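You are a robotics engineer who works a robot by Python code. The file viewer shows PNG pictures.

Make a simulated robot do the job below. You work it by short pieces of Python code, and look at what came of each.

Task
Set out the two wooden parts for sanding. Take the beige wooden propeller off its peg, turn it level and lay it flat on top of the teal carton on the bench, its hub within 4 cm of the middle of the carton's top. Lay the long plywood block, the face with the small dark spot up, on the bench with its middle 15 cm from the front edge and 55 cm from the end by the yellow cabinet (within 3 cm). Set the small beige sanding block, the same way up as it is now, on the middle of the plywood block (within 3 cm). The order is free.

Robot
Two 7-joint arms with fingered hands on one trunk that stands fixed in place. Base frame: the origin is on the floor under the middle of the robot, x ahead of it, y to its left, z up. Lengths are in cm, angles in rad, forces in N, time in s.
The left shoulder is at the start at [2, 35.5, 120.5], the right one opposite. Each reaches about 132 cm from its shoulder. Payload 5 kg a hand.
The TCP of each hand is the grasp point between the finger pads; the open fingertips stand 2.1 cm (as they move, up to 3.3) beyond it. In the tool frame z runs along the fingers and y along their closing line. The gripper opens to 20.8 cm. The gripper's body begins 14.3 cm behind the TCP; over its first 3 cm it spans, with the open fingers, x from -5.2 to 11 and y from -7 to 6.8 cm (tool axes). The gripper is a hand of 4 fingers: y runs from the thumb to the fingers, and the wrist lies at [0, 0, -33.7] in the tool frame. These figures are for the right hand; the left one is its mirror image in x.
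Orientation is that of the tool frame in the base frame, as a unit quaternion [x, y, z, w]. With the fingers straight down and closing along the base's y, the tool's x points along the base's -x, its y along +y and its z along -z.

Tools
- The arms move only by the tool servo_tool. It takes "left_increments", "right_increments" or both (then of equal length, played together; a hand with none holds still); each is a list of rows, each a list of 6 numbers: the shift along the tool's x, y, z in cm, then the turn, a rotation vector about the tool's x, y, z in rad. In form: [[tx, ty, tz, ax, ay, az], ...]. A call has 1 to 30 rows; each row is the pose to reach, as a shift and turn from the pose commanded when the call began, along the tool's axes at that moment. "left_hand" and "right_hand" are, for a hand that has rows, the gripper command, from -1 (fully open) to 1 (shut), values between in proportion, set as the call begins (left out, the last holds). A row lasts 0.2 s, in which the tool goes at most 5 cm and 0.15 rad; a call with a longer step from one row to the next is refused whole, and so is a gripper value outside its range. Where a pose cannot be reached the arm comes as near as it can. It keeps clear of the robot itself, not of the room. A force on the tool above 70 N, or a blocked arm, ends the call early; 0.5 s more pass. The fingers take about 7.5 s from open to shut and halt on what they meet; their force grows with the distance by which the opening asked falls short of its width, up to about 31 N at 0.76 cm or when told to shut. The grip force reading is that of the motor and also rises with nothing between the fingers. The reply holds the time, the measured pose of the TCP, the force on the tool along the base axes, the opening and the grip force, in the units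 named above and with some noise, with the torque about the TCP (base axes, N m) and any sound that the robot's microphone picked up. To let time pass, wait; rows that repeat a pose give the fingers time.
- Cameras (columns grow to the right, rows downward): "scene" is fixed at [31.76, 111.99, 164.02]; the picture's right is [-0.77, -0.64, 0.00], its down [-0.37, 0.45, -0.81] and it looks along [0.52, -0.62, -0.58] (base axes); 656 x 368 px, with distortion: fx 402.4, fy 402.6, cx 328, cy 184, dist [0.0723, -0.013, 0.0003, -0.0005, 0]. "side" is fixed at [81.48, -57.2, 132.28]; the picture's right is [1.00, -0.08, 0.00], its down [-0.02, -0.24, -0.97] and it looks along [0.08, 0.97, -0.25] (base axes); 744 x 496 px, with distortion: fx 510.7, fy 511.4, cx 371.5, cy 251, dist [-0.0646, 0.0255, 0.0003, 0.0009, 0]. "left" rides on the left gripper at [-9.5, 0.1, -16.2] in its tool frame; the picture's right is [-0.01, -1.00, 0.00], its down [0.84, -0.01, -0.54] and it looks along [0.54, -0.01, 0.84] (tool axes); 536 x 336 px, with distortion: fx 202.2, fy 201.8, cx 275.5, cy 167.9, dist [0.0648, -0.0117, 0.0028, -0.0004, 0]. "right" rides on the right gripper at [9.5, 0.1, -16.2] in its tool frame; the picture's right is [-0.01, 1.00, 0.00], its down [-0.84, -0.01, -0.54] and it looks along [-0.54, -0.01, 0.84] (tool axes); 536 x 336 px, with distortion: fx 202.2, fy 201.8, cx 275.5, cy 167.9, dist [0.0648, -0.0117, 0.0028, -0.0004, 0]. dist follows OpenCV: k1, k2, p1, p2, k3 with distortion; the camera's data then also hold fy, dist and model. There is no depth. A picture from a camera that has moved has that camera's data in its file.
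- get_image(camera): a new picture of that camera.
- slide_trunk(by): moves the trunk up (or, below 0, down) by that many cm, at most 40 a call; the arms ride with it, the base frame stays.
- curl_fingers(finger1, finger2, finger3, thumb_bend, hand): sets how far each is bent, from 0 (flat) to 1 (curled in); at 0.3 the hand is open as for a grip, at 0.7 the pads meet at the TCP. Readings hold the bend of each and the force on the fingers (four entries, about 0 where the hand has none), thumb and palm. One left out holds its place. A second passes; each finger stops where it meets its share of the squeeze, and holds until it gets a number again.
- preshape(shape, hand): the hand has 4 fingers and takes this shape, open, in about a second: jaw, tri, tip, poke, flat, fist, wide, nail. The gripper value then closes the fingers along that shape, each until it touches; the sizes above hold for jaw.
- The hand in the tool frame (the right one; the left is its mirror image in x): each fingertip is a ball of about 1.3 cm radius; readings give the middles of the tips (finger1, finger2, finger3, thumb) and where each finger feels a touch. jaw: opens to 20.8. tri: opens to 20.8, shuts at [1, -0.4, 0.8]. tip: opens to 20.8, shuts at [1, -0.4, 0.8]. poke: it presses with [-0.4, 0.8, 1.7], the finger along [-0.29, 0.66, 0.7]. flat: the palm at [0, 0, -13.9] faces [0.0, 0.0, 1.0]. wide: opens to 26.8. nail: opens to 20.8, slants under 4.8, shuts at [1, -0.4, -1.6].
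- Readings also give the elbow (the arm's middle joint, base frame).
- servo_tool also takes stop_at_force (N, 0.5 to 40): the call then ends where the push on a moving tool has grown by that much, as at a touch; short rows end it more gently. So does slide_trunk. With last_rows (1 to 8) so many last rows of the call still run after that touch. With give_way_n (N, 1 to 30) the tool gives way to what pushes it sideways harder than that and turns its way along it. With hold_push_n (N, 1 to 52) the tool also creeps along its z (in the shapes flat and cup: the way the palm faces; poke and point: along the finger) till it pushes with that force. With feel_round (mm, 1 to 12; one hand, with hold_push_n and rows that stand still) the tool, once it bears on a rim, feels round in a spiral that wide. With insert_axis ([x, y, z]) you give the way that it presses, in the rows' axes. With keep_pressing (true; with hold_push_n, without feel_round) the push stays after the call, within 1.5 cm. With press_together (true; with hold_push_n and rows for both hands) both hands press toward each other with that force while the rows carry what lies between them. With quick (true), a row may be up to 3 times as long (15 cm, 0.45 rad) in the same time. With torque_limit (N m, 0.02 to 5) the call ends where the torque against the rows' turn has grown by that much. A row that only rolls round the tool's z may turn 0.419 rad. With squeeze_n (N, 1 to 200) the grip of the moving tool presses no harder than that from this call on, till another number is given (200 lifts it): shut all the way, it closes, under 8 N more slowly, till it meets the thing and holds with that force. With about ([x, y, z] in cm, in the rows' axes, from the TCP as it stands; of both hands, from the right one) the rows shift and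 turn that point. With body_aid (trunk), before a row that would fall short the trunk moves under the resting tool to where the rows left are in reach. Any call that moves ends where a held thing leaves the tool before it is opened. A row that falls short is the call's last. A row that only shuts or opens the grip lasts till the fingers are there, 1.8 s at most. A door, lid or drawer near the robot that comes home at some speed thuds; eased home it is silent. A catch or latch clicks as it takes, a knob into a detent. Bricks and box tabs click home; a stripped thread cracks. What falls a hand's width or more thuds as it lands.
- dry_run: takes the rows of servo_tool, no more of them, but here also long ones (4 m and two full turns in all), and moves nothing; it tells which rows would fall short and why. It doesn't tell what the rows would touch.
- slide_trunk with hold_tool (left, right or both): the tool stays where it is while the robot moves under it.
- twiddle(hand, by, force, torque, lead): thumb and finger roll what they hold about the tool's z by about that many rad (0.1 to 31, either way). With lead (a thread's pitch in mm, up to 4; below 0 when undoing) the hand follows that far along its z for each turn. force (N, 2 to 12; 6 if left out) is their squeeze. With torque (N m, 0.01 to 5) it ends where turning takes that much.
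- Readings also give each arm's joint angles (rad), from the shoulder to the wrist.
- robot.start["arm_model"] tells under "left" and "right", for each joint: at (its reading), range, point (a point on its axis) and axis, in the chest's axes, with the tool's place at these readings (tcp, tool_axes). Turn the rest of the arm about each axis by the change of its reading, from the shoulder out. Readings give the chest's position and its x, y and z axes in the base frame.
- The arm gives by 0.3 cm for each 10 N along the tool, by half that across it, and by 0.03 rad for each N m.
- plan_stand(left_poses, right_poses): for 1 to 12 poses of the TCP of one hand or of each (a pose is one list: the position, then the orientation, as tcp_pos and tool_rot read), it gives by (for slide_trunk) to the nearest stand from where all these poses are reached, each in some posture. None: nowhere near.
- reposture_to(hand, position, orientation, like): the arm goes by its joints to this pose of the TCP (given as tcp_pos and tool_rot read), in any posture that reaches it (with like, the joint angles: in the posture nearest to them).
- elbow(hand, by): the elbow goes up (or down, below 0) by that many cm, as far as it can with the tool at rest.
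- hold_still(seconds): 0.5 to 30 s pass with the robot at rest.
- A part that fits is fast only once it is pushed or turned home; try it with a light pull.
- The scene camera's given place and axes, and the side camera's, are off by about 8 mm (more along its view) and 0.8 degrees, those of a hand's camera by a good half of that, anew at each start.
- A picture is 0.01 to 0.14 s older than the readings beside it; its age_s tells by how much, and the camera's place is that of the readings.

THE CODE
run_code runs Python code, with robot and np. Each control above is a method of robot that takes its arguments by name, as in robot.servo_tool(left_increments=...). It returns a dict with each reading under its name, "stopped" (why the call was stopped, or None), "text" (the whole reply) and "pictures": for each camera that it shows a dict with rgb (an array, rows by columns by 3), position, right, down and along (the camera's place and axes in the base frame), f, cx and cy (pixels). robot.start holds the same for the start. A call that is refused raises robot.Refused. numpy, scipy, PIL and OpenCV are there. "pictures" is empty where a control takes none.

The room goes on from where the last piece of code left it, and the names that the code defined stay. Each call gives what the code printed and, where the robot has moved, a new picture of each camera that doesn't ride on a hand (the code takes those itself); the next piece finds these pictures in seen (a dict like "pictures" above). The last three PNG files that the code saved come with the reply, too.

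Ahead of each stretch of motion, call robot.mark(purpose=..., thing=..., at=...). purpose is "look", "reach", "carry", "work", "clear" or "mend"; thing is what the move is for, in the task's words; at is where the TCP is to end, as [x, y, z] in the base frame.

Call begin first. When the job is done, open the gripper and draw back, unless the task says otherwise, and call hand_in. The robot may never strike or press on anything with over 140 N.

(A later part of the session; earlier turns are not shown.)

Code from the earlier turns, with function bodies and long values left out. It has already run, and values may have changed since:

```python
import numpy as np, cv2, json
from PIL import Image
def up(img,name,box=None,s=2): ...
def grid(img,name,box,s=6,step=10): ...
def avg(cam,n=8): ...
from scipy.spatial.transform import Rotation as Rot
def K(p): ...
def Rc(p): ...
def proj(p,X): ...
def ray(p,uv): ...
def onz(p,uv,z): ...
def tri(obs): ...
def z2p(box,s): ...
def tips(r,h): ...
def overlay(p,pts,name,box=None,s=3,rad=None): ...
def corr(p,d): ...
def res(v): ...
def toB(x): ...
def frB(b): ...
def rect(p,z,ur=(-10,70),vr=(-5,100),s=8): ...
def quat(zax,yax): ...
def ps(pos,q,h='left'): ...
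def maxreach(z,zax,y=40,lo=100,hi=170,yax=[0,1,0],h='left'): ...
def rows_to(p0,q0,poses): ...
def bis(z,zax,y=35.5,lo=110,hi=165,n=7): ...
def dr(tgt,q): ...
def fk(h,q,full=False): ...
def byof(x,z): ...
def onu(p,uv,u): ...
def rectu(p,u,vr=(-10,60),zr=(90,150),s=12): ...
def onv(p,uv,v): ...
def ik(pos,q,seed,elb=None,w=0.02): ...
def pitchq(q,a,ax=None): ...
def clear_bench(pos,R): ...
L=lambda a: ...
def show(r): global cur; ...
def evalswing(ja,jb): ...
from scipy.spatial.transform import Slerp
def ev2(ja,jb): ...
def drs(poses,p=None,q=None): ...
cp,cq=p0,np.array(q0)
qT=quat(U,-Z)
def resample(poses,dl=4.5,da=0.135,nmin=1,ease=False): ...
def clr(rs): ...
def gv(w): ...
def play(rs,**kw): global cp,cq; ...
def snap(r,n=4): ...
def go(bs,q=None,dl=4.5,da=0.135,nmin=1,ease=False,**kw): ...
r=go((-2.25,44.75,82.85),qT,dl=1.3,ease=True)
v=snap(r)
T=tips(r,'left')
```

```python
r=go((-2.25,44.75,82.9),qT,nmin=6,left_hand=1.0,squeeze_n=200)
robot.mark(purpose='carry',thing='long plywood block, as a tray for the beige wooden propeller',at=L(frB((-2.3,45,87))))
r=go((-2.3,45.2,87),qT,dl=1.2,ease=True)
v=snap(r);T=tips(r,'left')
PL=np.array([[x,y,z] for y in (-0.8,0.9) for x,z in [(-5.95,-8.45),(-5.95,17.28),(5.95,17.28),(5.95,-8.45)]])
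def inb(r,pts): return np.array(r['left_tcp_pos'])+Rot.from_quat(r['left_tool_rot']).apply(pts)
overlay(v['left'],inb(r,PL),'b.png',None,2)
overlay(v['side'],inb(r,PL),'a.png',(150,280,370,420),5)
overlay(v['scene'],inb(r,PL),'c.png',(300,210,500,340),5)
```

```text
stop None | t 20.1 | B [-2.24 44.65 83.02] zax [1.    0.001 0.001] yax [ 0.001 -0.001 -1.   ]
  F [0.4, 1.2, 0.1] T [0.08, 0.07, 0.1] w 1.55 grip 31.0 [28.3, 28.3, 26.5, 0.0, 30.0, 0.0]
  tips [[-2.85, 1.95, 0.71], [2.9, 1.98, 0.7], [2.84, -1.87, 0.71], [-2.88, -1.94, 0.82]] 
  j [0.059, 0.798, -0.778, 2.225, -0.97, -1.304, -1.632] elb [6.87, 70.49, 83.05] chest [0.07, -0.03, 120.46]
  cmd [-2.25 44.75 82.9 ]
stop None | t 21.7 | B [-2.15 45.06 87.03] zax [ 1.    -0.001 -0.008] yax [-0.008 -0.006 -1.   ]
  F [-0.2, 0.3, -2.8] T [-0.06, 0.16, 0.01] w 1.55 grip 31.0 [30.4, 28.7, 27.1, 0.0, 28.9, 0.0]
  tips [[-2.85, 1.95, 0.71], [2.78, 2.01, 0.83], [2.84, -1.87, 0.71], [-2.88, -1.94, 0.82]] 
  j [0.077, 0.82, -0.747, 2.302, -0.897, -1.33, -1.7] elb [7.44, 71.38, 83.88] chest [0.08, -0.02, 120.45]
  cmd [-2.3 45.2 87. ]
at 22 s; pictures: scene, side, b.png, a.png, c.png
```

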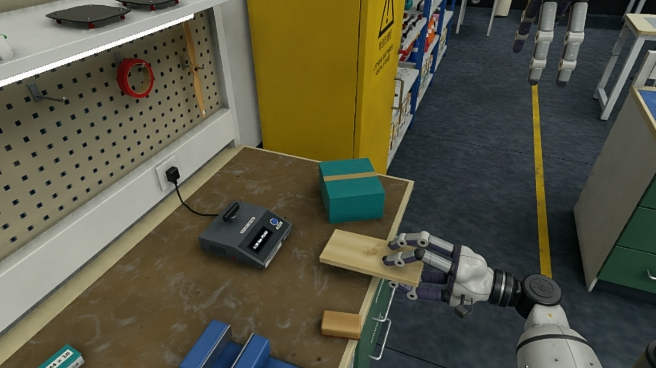

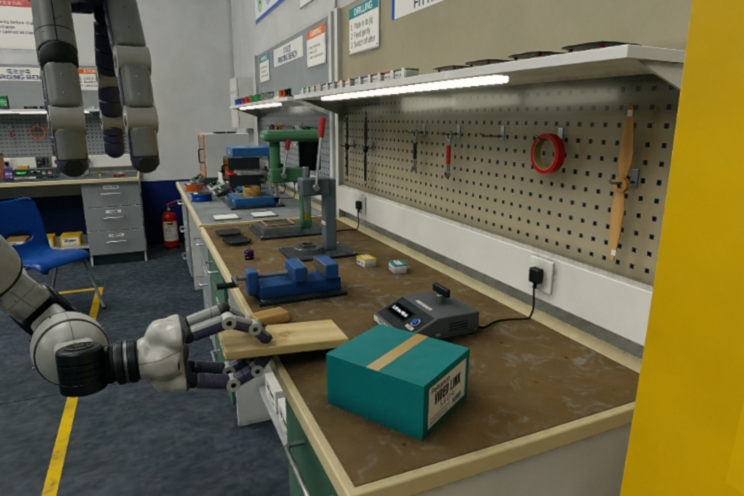

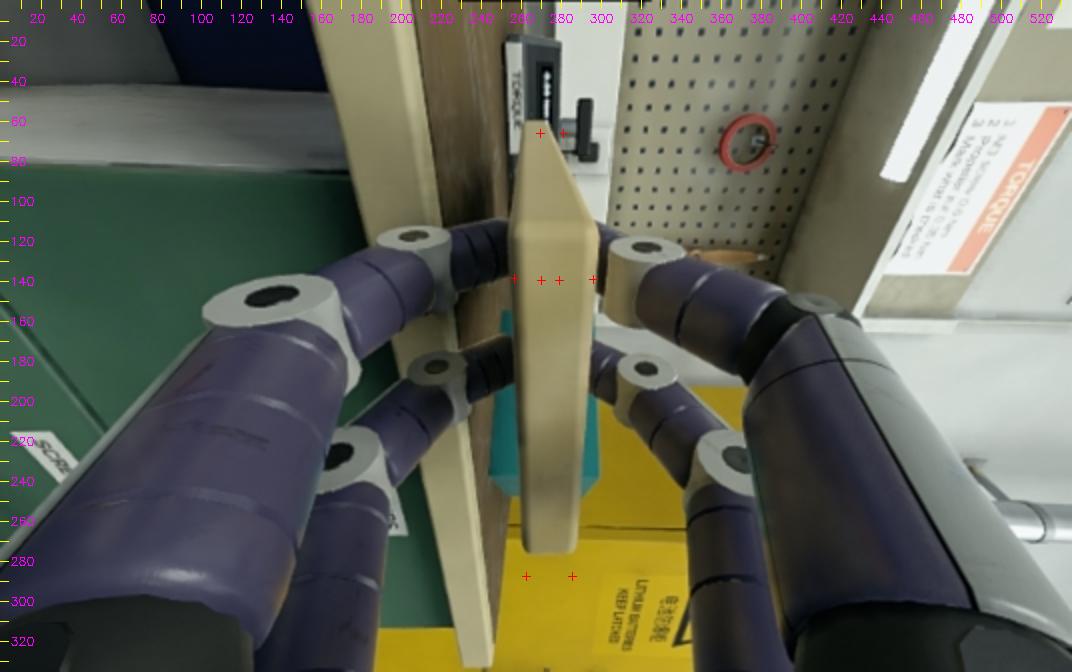

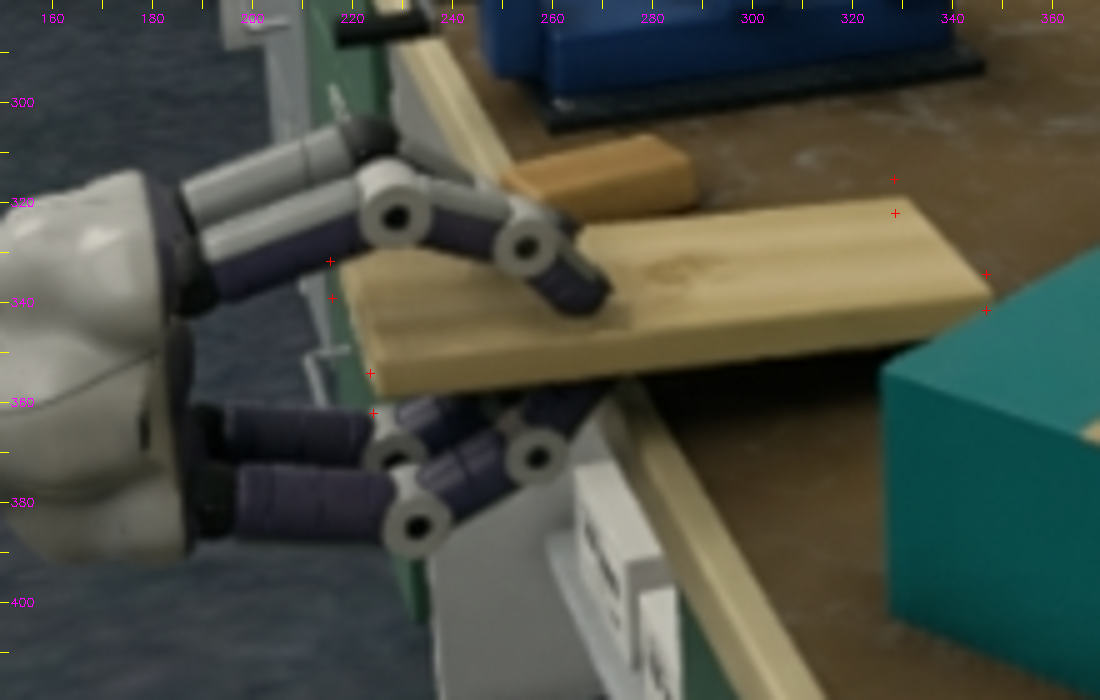

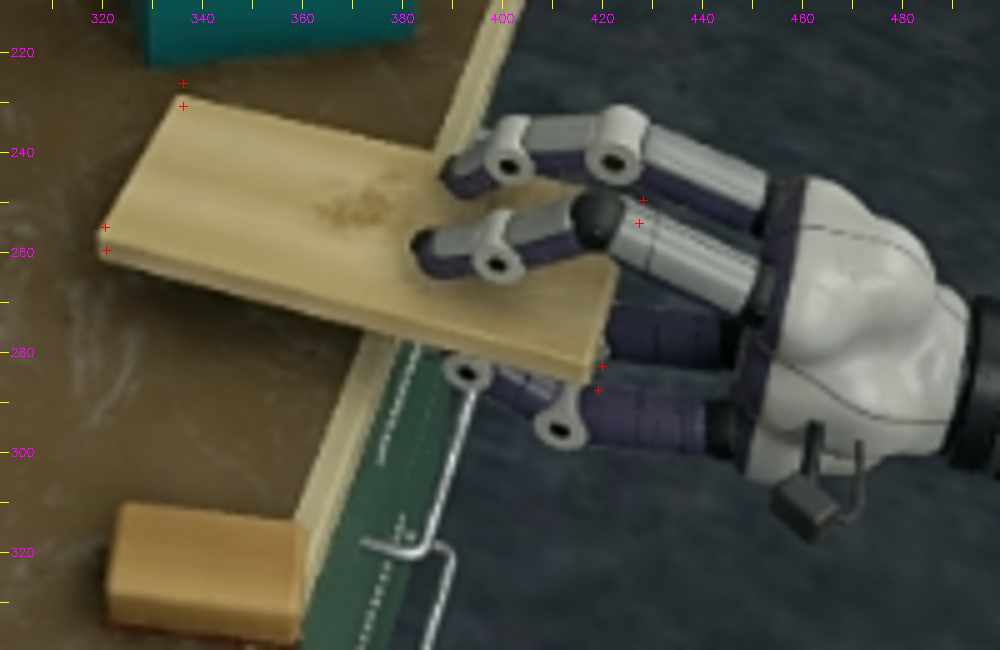

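```python
from scipy.interpolate import CubicSpline
def smooth(bs,qs,n=60):
    Pp=np.array([cp]+[frB(b) for b in bs]);Rs=Rot.from_quat([cq]+list(qs))
    s=np.r_[0,np.cumsum(np.linalg.norm(np.diff(Pp,axis=0),axis=1)+20*(Rs[:-1].inv()*Rs[1:]).magnitude()+1e-6)]
    t=np.linspace(0,s[-1],n);t[-1]=s[-1]
    return list(zip(CubicSpline(s,Pp,bc_type='natural')(t),Slerp(s,Rs)(t).as_quat()))
ET=np.array([0,0.1,17.55])
def tcpE(E,q): return toB(frB(E)-Rot.from_quat(q).apply(ET))
qU=pitchq(qT,-0.09)
goal=tcpE((66,29,112.5),qU);print(goal)
rs=resample(smooth([(0,45,97),(10,42,106),(28,34,110.5),goal],[pitchq(qT,-0.05),qU,qU,qU]),dl=3.3,ease=True);print(len(rs))
print(drs(rs[2::3]+[(frB(tcpE(E,qU)),qU) for E in [(72.6,29,112.5),(72.6,20,112.5),(72.6,20,119.5)]]))
robot.mark(purpose='reach',thing='beige wooden propeller',at=L(frB(goal)))
r=play(rs)
v=snap(r,6)
def plank(r,droop=0.055,dz=0.3):
    return inb(r,Rot.from_rotvec([-droop,0,0]).apply(PL+[0,0,dz]-[0,0,0.8])+[0,0,0.8])
def look(r,droop=0.055,dz=0.3,n=6,ov=True):
    v=snap(r,n);pl=plank(r,droop,dz) if ov else np.array([[0,0,1000.]])
    overlay(v['left'],pl,'c.png',(180,20,380,300),4)
    overlay(v['side'],pl,'a.png',(500,95,700,275),6)
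    overlay(v['scene'],pl,'b.png',(130,10,290,135),7)
    return v
v=look(r);print(toB(plank(r)).round(2))
```

```text
[ 48.51204168  29.         111.02222673]
30
every row is in reach
stop None | t 28.0 | B [ 48.55  29.07 111.08] zax [0.996 0.    0.093] yax [ 0.093  0.001 -0.996]
  F [-0.6, 0.9, -3.4] T [-0.1, 0.16, 0.03] w 1.52 grip 30.9 [31.0, 27.2, 25.3, 0.1, 29.9, 0.0]
  tips [[-2.85, 1.95, 0.71], [2.84, 1.96, 0.75], [2.94, -1.85, 0.77], [-2.95, -1.9, 0.76]] 
  j [1.035, 0.351, -0.719, 1.11, -0.62, -0.766, -1.855] elb [45.43, 50.9, 98.07] chest [0.08, -0.02, 120.47]
  cmd [ 48.51  29.   111.02]
[[ 40.37  35.01 111.61]
 [ 66.08  35.02 112.6 ]
 [ 66.08  23.12 112.6 ]
 [ 40.37  23.11 111.61]
 [ 40.43  35.02 109.91]
 [ 66.15  35.02 110.9 ]
 [ 66.15  23.12 110.9 ]
 [ 40.44  23.12 109.91]]
at 28 s; pictures: scene, side, c.png, a.png, b.png
```

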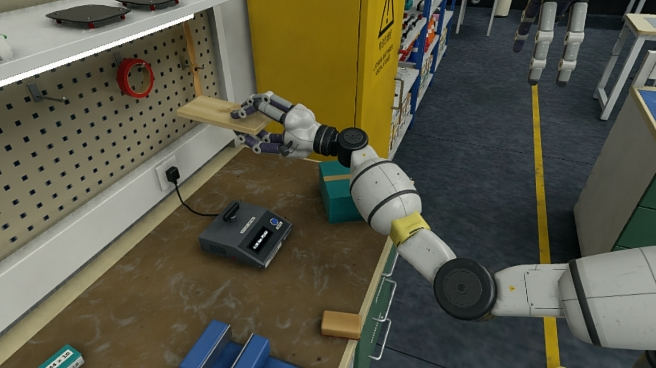

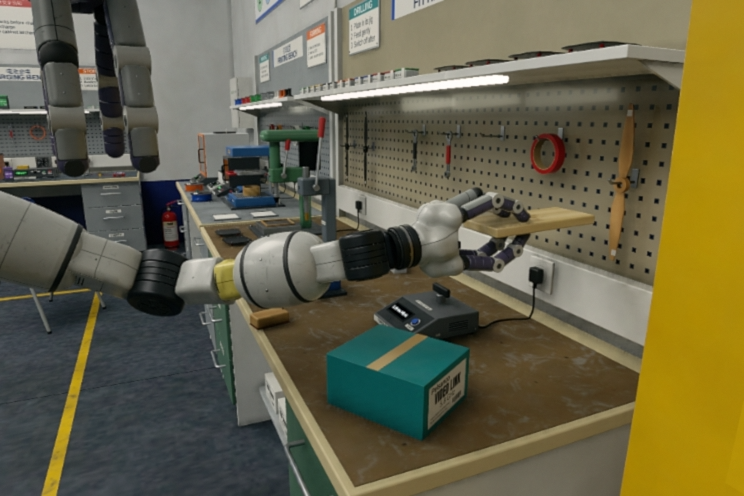

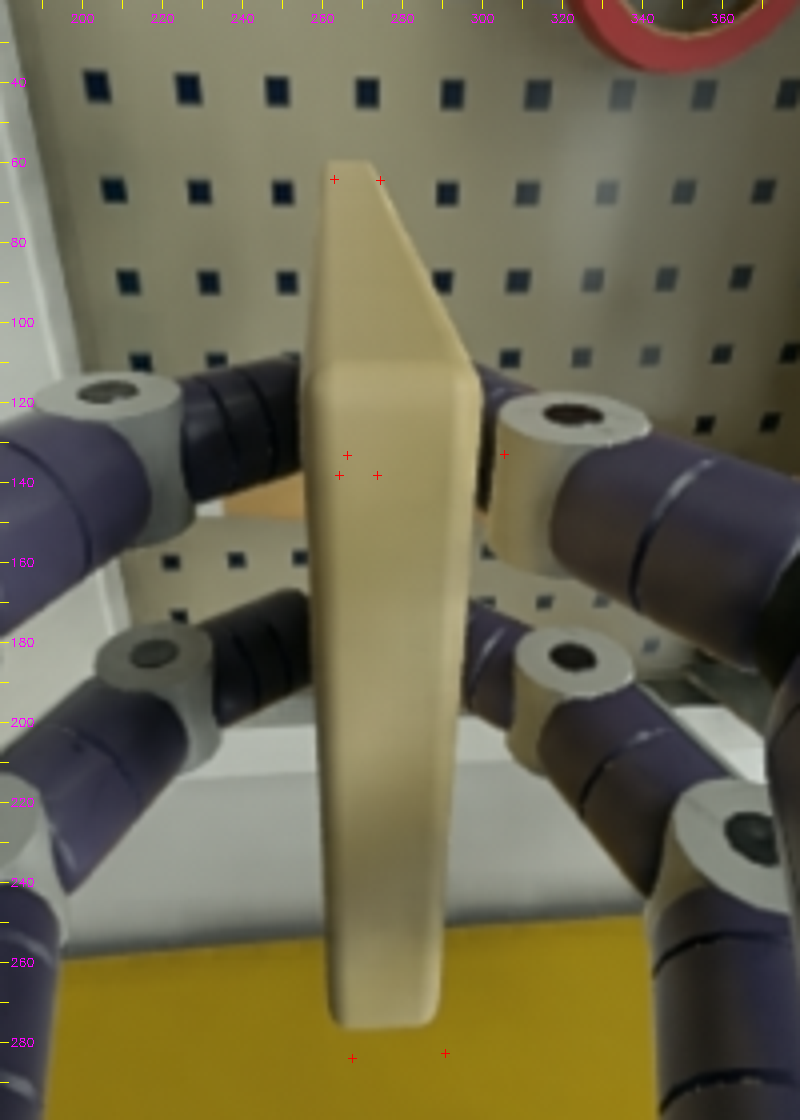

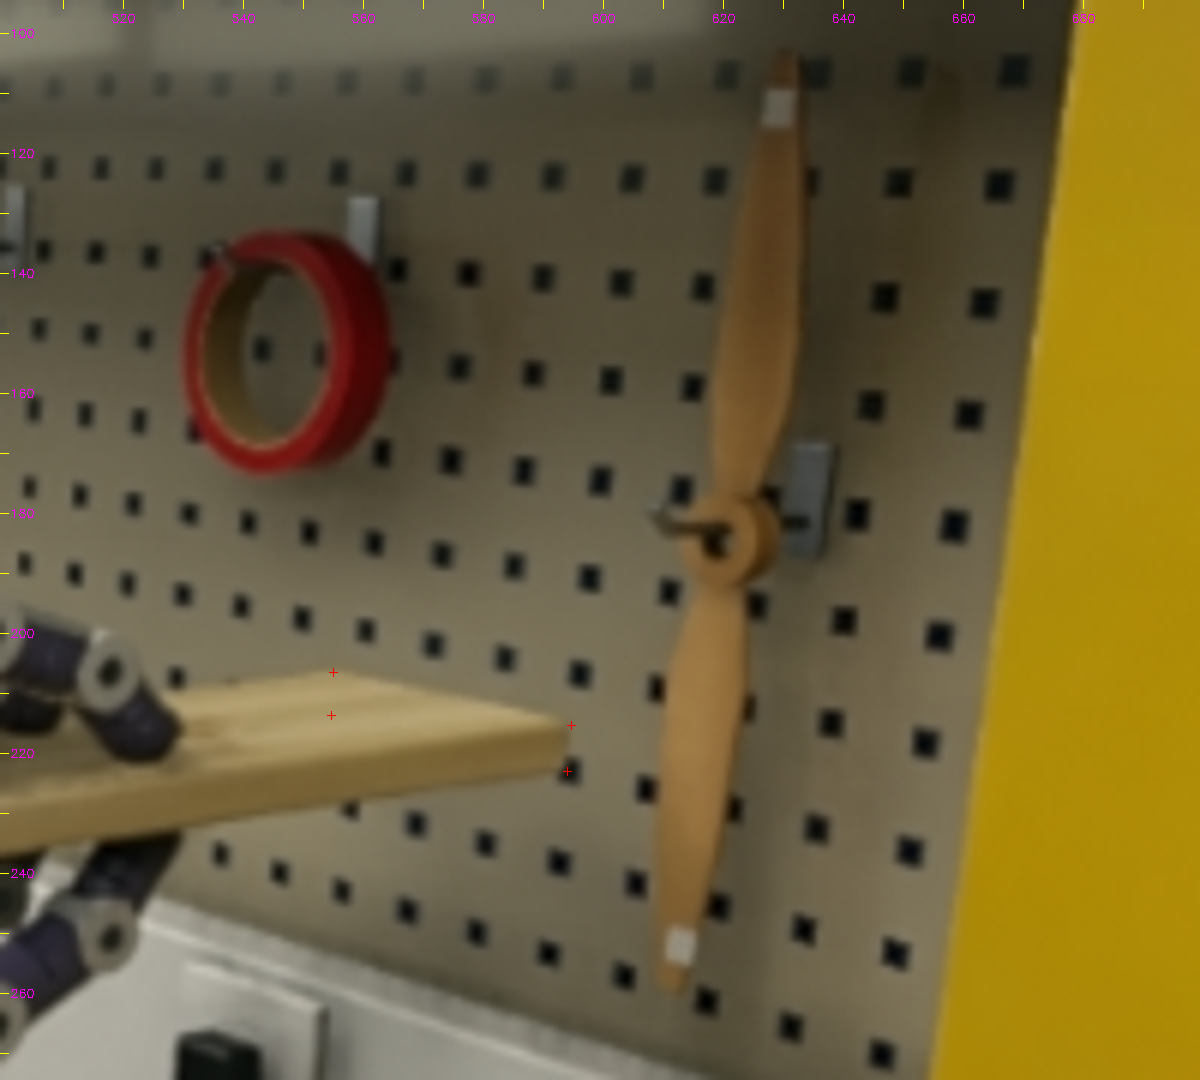

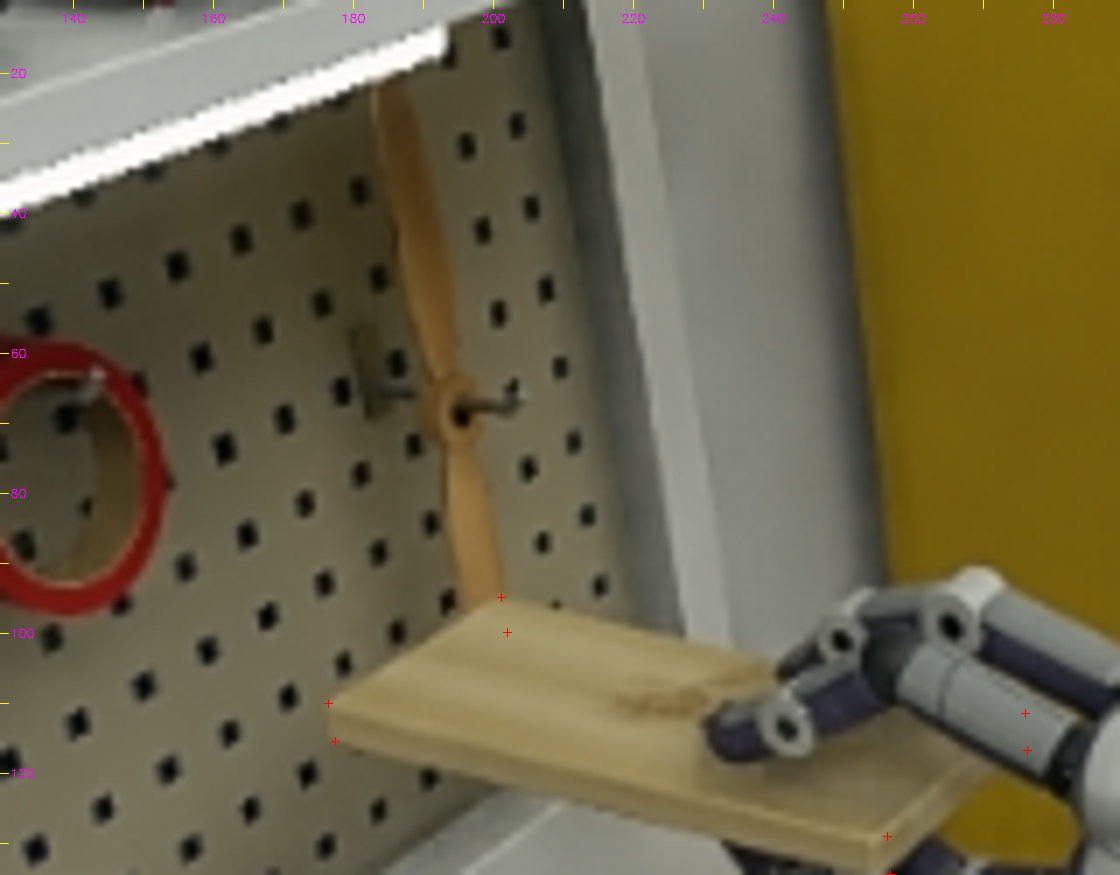

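```python
def goE(Es,q=None,**kw):
    q=cq if q is None else q
    if np.ndim(Es[0])==0: Es=[Es]
    return go([tcpE(E,q) for E in Es],q,**kw)
robot.mark(purpose='work',thing='beige wooden propeller',at=L(frB(tcpE((72,20,117.5),qU))))
r=goE([(71,28.9,112.5),(71.9,28.4,112.5),(72.0,27.5,112.5),(71.9,23,112.7)],qU,dl=0.6,stop_at_force=4)
v=look(r);print(toB(plank(r))[1:3].round(2))
```

```text
stop None | t 33.0 | B [ 54.42  22.97 111.32] zax [0.996 0.    0.091] yax [ 0.091 -0.001 -0.996]
  F [0.4, 0.7, -2.9] T [-0.08, 0.15, 0.01] w 1.53 grip 30.8 [32.8, 26.8, 24.5, 0.0, 32.0, 0.0]
  tips [[-2.85, 1.95, 0.71], [2.87, 2.0, 0.82], [2.94, -1.85, 0.77], [-3.05, -1.79, 0.83]] 
  j [1.206, 0.169, -0.747, 0.677, -0.792, -0.627, -1.665] elb [50.32, 41.63, 104.74] chest [0.1, -0.03, 120.47]
  cmd [ 54.41  23.   111.22]
[[ 71.96  28.93 112.79]
 [ 71.96  17.03 112.8 ]]
at 33 s; pictures: scene, side, c.png, a.png, b.png
```

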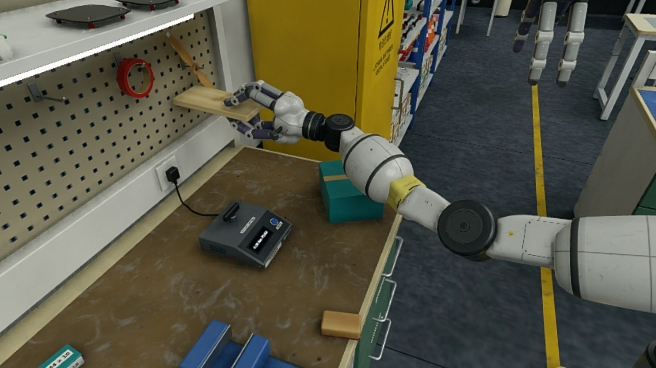

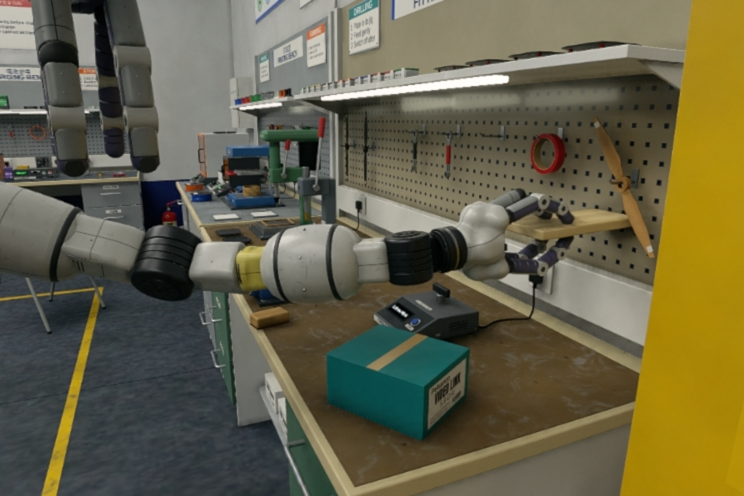

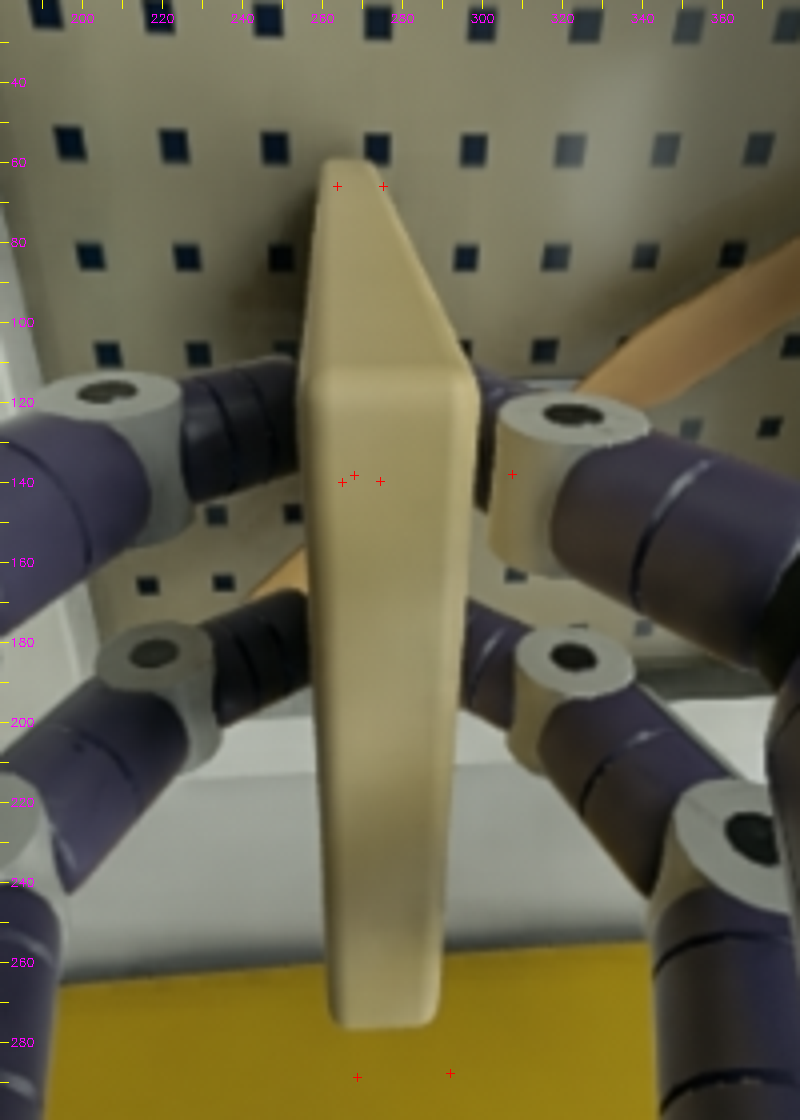

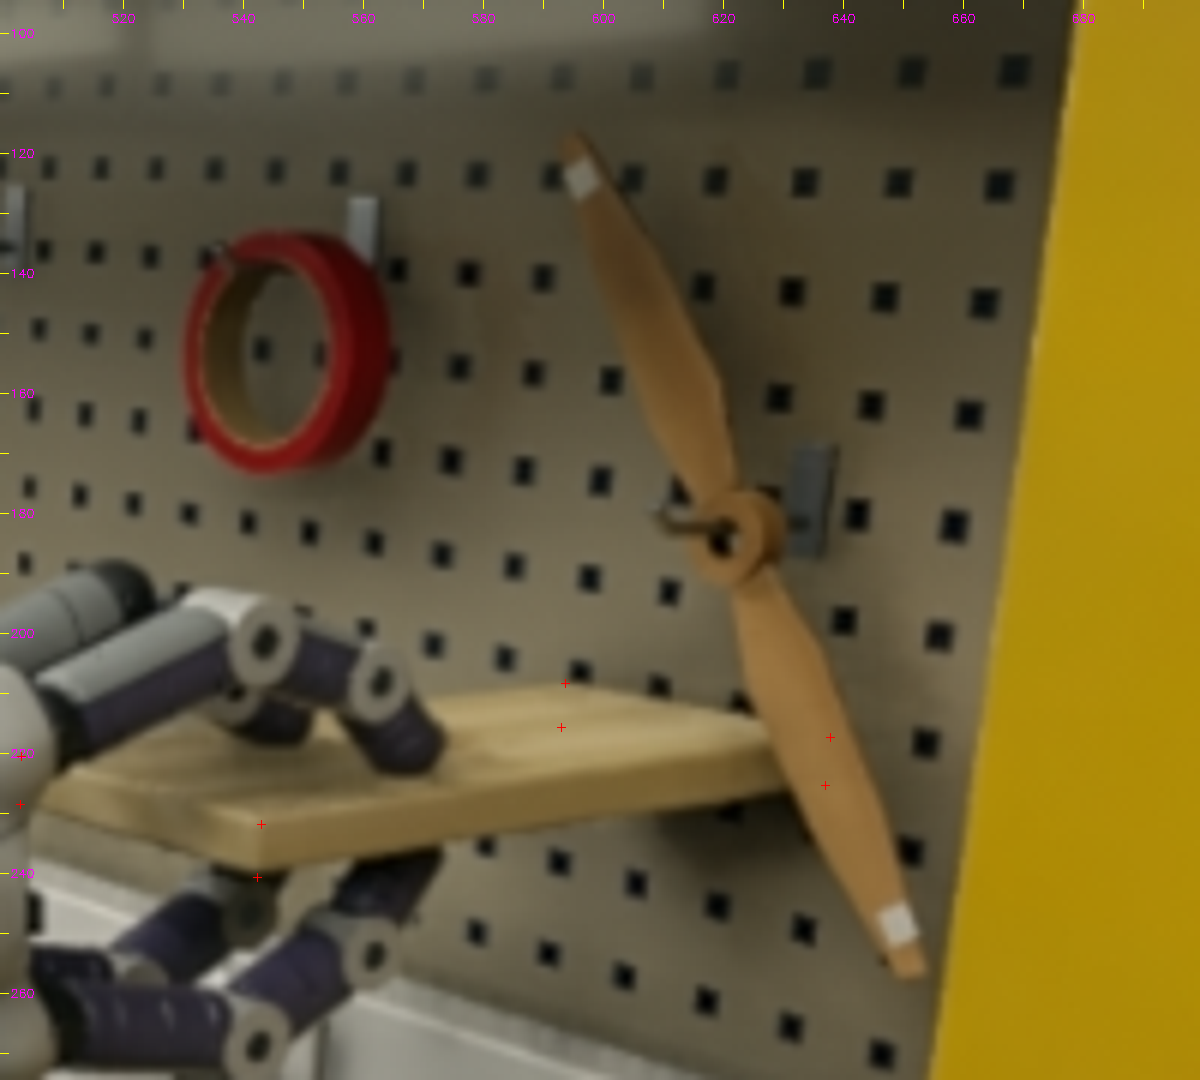

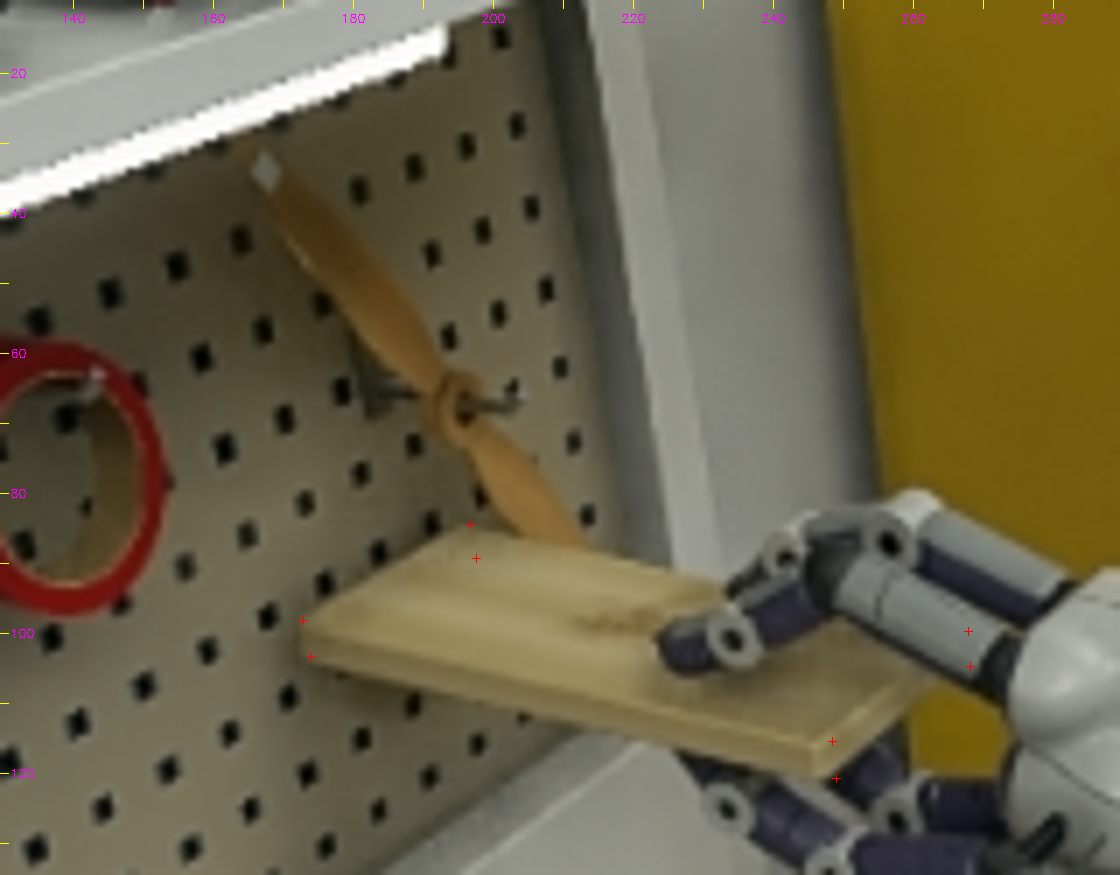

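```python
r=goE([(71.85,21,113.2),(71.8,20.1,114.3),(71.6,20.05,117.2)],qU,dl=0.4,stop_at_force=4)
def look(r,droop=0.055,dz=0.3,n=8,ov=True):
    v=snap(r,n);pl=plank(r,droop,dz) if ov else np.array([[0,0,1000.]])
    overlay(v['left'],[[0,0,1000.]],'c.png',(240,0,360,200),5)
    overlay(v['side'],pl,'a.png',(540,140,700,225),8)
    overlay(v['scene'],pl,'b.png',(130,25,255,110),10)
    print(toB(plank(r))[1:3].round(2))
    return v
v=look(r)
```

```text
stop None | t 36.7 | B [ 54.14  20.08 115.83] zax [ 0.996 -0.001  0.088] yax [ 0.088 -0.002 -0.996]
  F [0.0, 0.1, -4.3] T [-0.05, 0.15, -0.02] w 1.52 grip 31.4 [33.2, 26.4, 23.8, 0.1, 32.9, 0.0]
  tips [[-2.85, 1.95, 0.71], [2.91, 1.92, 0.75], [2.94, -1.85, 0.77], [-3.02, -1.95, 0.81]] 
  j [1.258, 0.127, -0.738, 0.653, -0.745, -0.646, -1.735] elb [51.56, 39.43, 107.49] chest [0.09, -0.03, 120.47]
  cmd [ 54.11  20.05 115.72]
[[ 71.68  26.02 117.24]
 [ 71.67  14.12 117.26]]
at 37 s; pictures: scene, side, c.png, a.png, b.png
```

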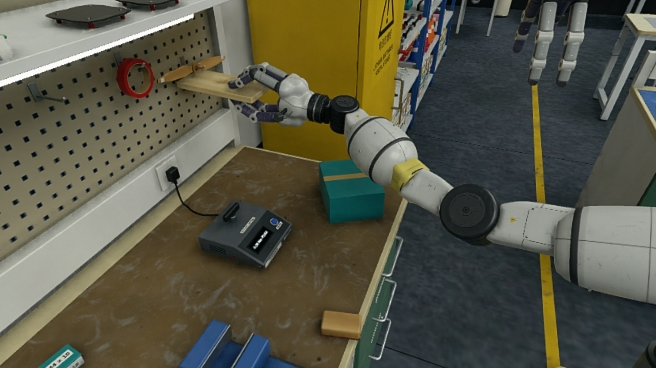

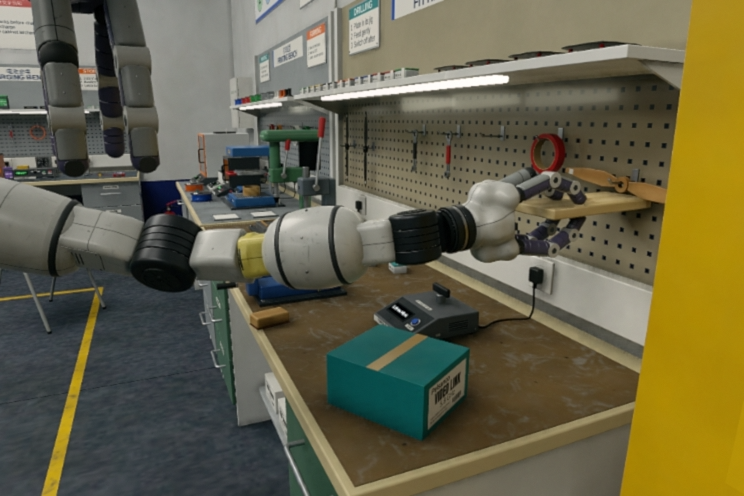

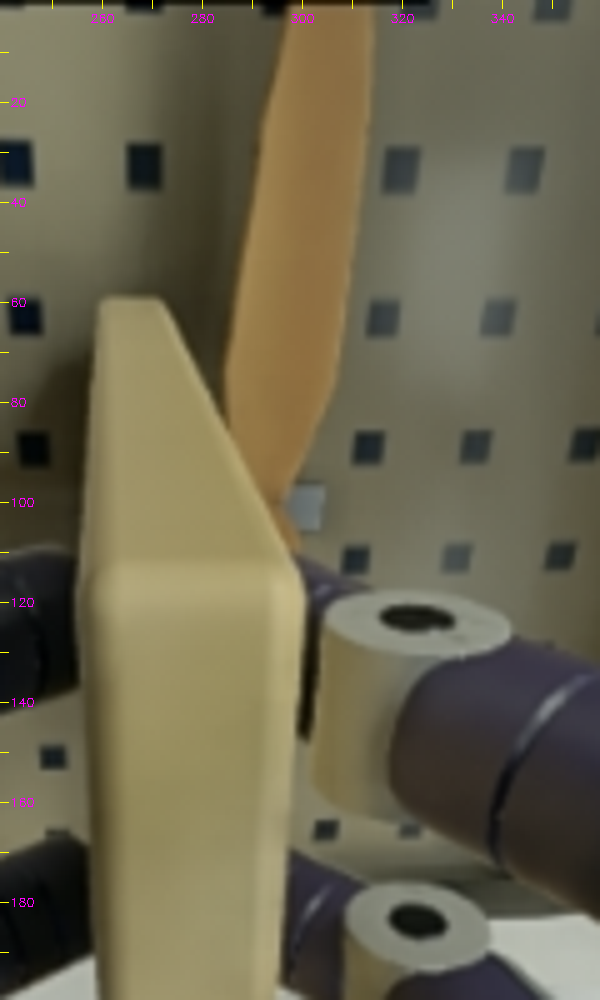

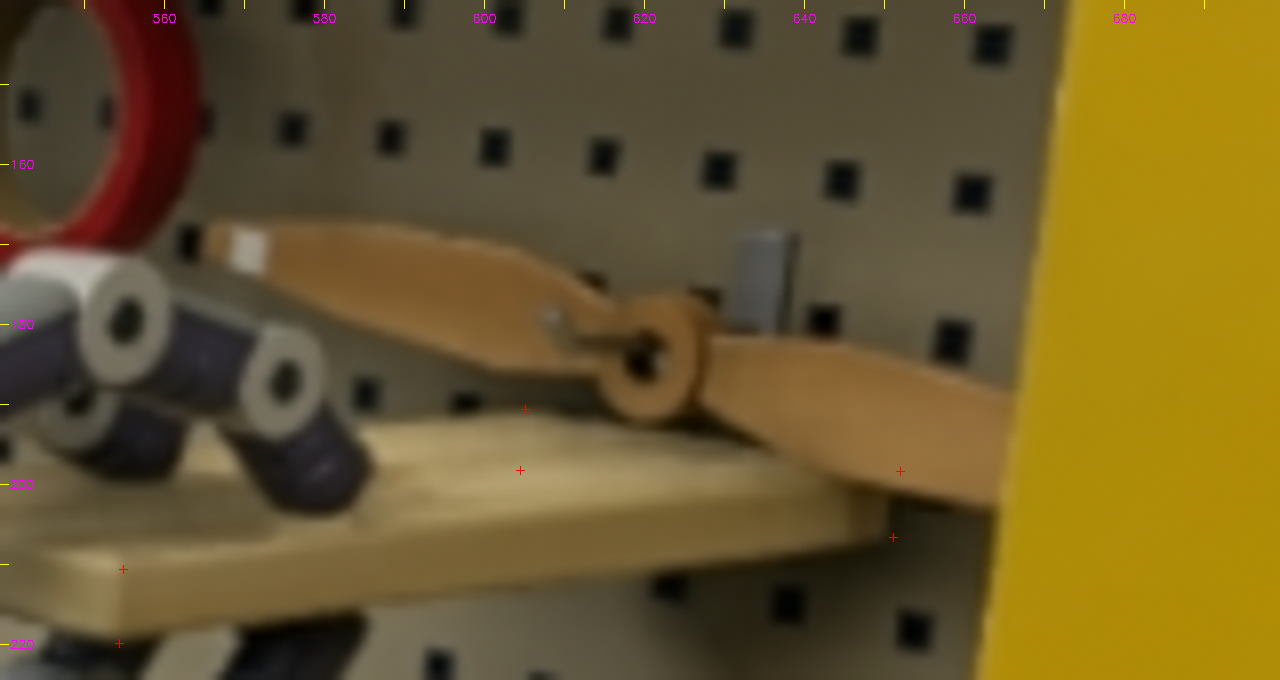

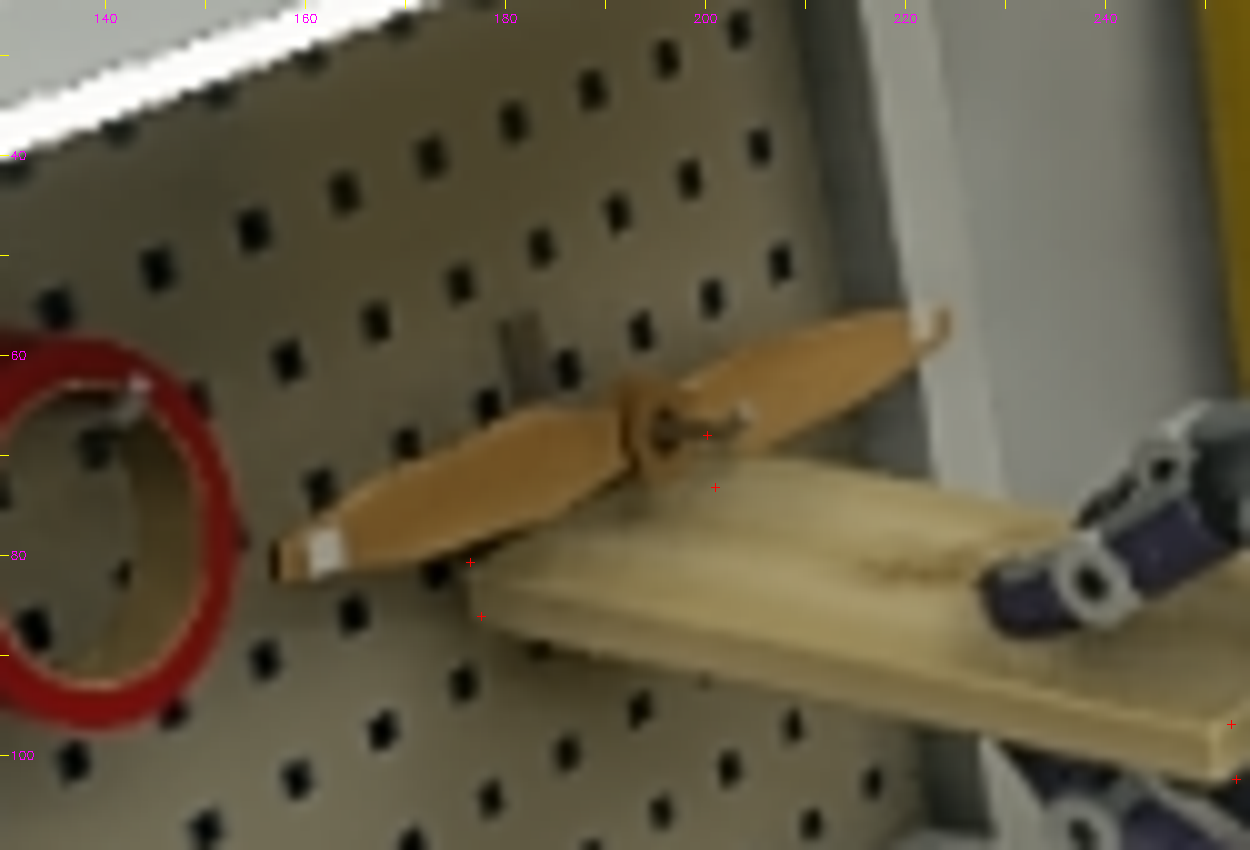

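```python
robot.mark(purpose='work',thing='beige wooden propeller',at=L(frB(tcpE((72.2,20.05,118.7),qU))))
r=goE([(72.2,20.05,117.5),(72.2,20.05,118.7)],qU,dl=0.25,stop_at_force=4)
v=look(r)
grid(v['side']['rgb'],'c.png',(595,162,645,205),18,5)
```

```text
stop None | t 38.6 | B [ 54.64  20.11 117.32] zax [ 0.996 -0.001  0.086] yax [ 0.086 -0.003 -0.996]
  F [0.2, 0.3, -2.3] T [-0.11, 0.18, 0.02] w 1.52 grip 31.3 [33.7, 26.3, 23.5, 0.0, 33.1, 0.1]
  tips [[-2.85, 1.95, 0.71], [2.91, 1.92, 0.75], [2.94, -1.85, 0.77], [-3.02, -1.95, 0.81]] 
  j [1.288, 0.119, -0.735, 0.62, -0.733, -0.632, -1.745] elb [51.51, 38.99, 108.96] chest [0.09, -0.02, 120.47]
  cmd [ 54.71  20.05 117.22]
[[ 72.19  26.04 118.68]
 [ 72.18  14.14 118.72]]
at 39 s; pictures: scene, side, a.png, b.png, c.png
```

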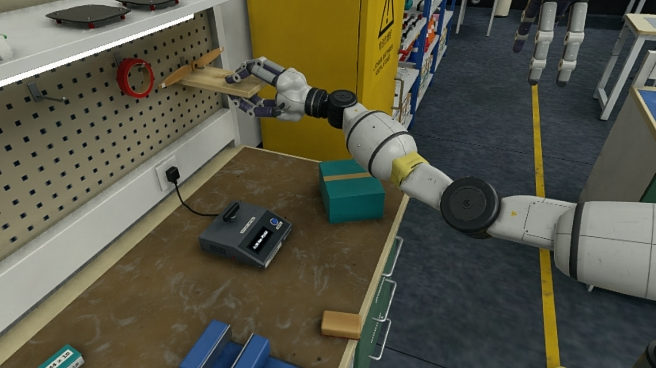

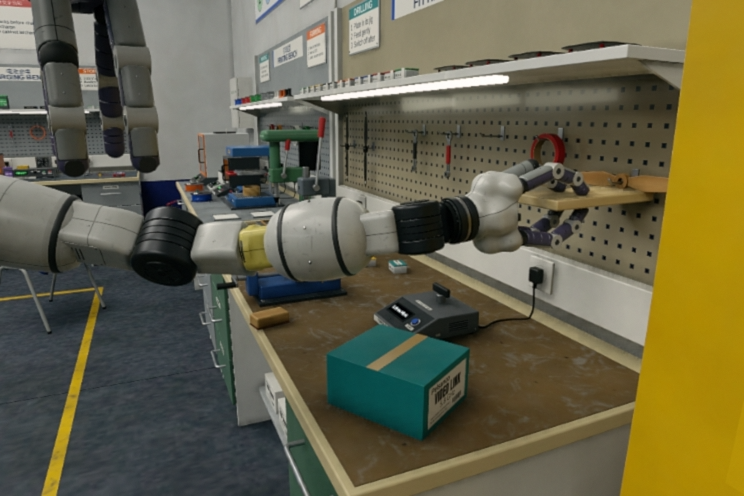

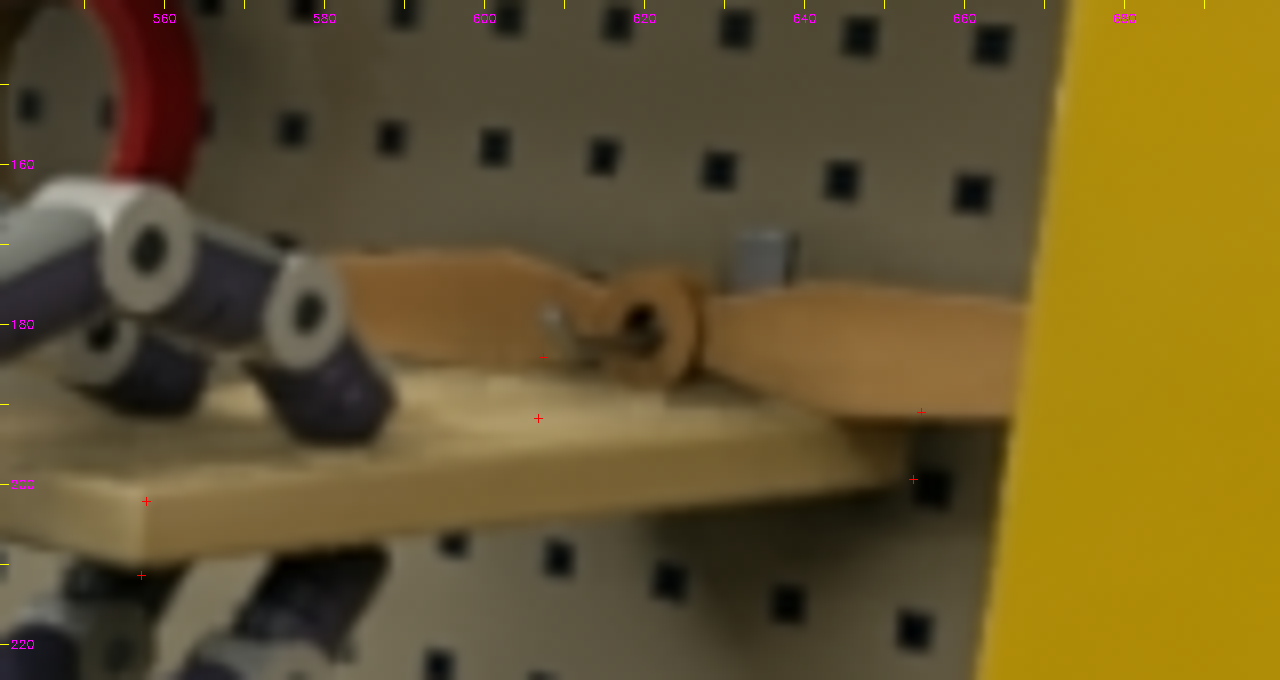

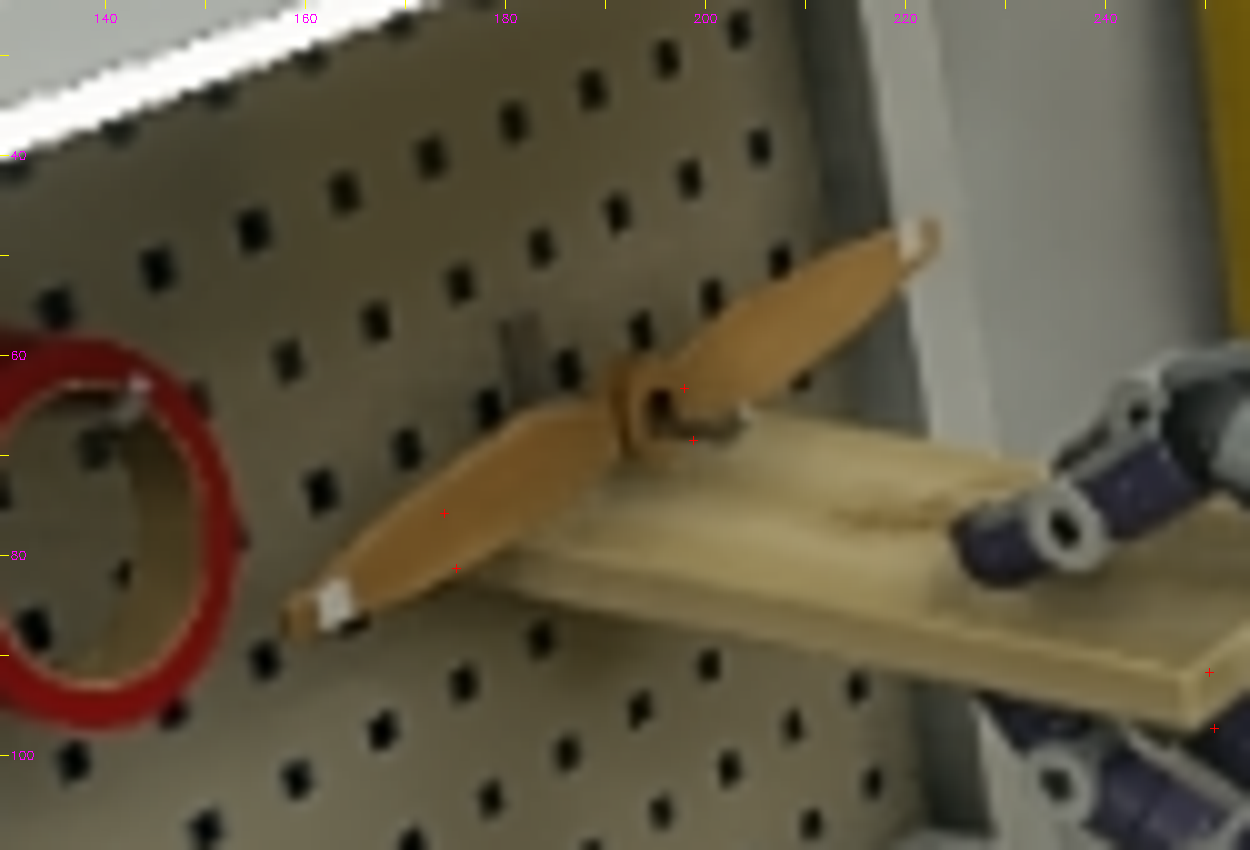

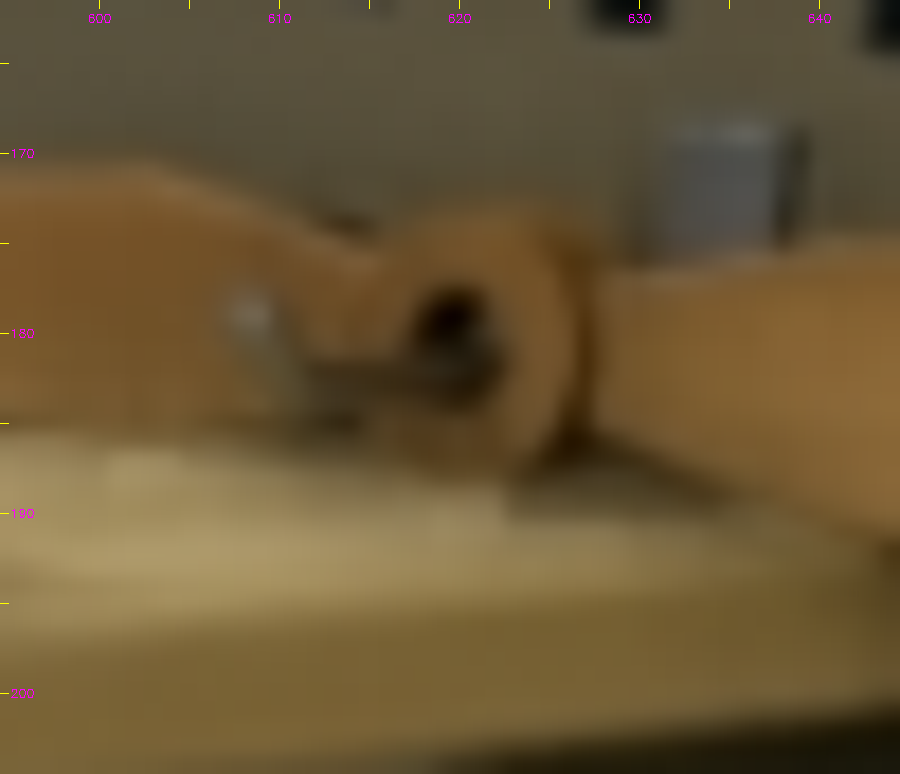

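```python
robot.mark(purpose='work',thing='beige wooden propeller',at=L(frB(tcpE((70.0,20.05,118.45),qU))))
r=goE([(72.1,20.05,118.45),(70.0,20.05,118.45)],qU,dl=0.25,ease=True)
v=look(r)
grid(v['side']['rgb'],'c.png',(595,162,645,205),18,5)
```

```text
stop None | t 42.0 | B [ 52.66  20.09 117.05] zax [ 0.996 -0.001  0.086] yax [ 0.086 -0.003 -0.996]
  F [-1.0, 0.2, -2.8] T [-0.13, 0.17, 0.0] w 1.52 grip 30.8 [34.0, 26.0, 23.3, 0.1, 33.6, 0.1]
  tips [[-2.85, 1.95, 0.71], [2.91, 1.92, 0.75], [2.94, -1.85, 0.77], [-3.02, -1.95, 0.81]] 
  j [1.229, 0.155, -0.726, 0.768, -0.682, -0.698, -1.82] elb [50.65, 40.99, 106.13] chest [0.1, -0.03, 120.47]
  cmd [ 52.51  20.05 116.97]
[[ 70.21  26.03 118.41]
 [ 70.2   14.13 118.45]]
at 42 s; pictures: scene, side, a.png, b.png, c.png
```

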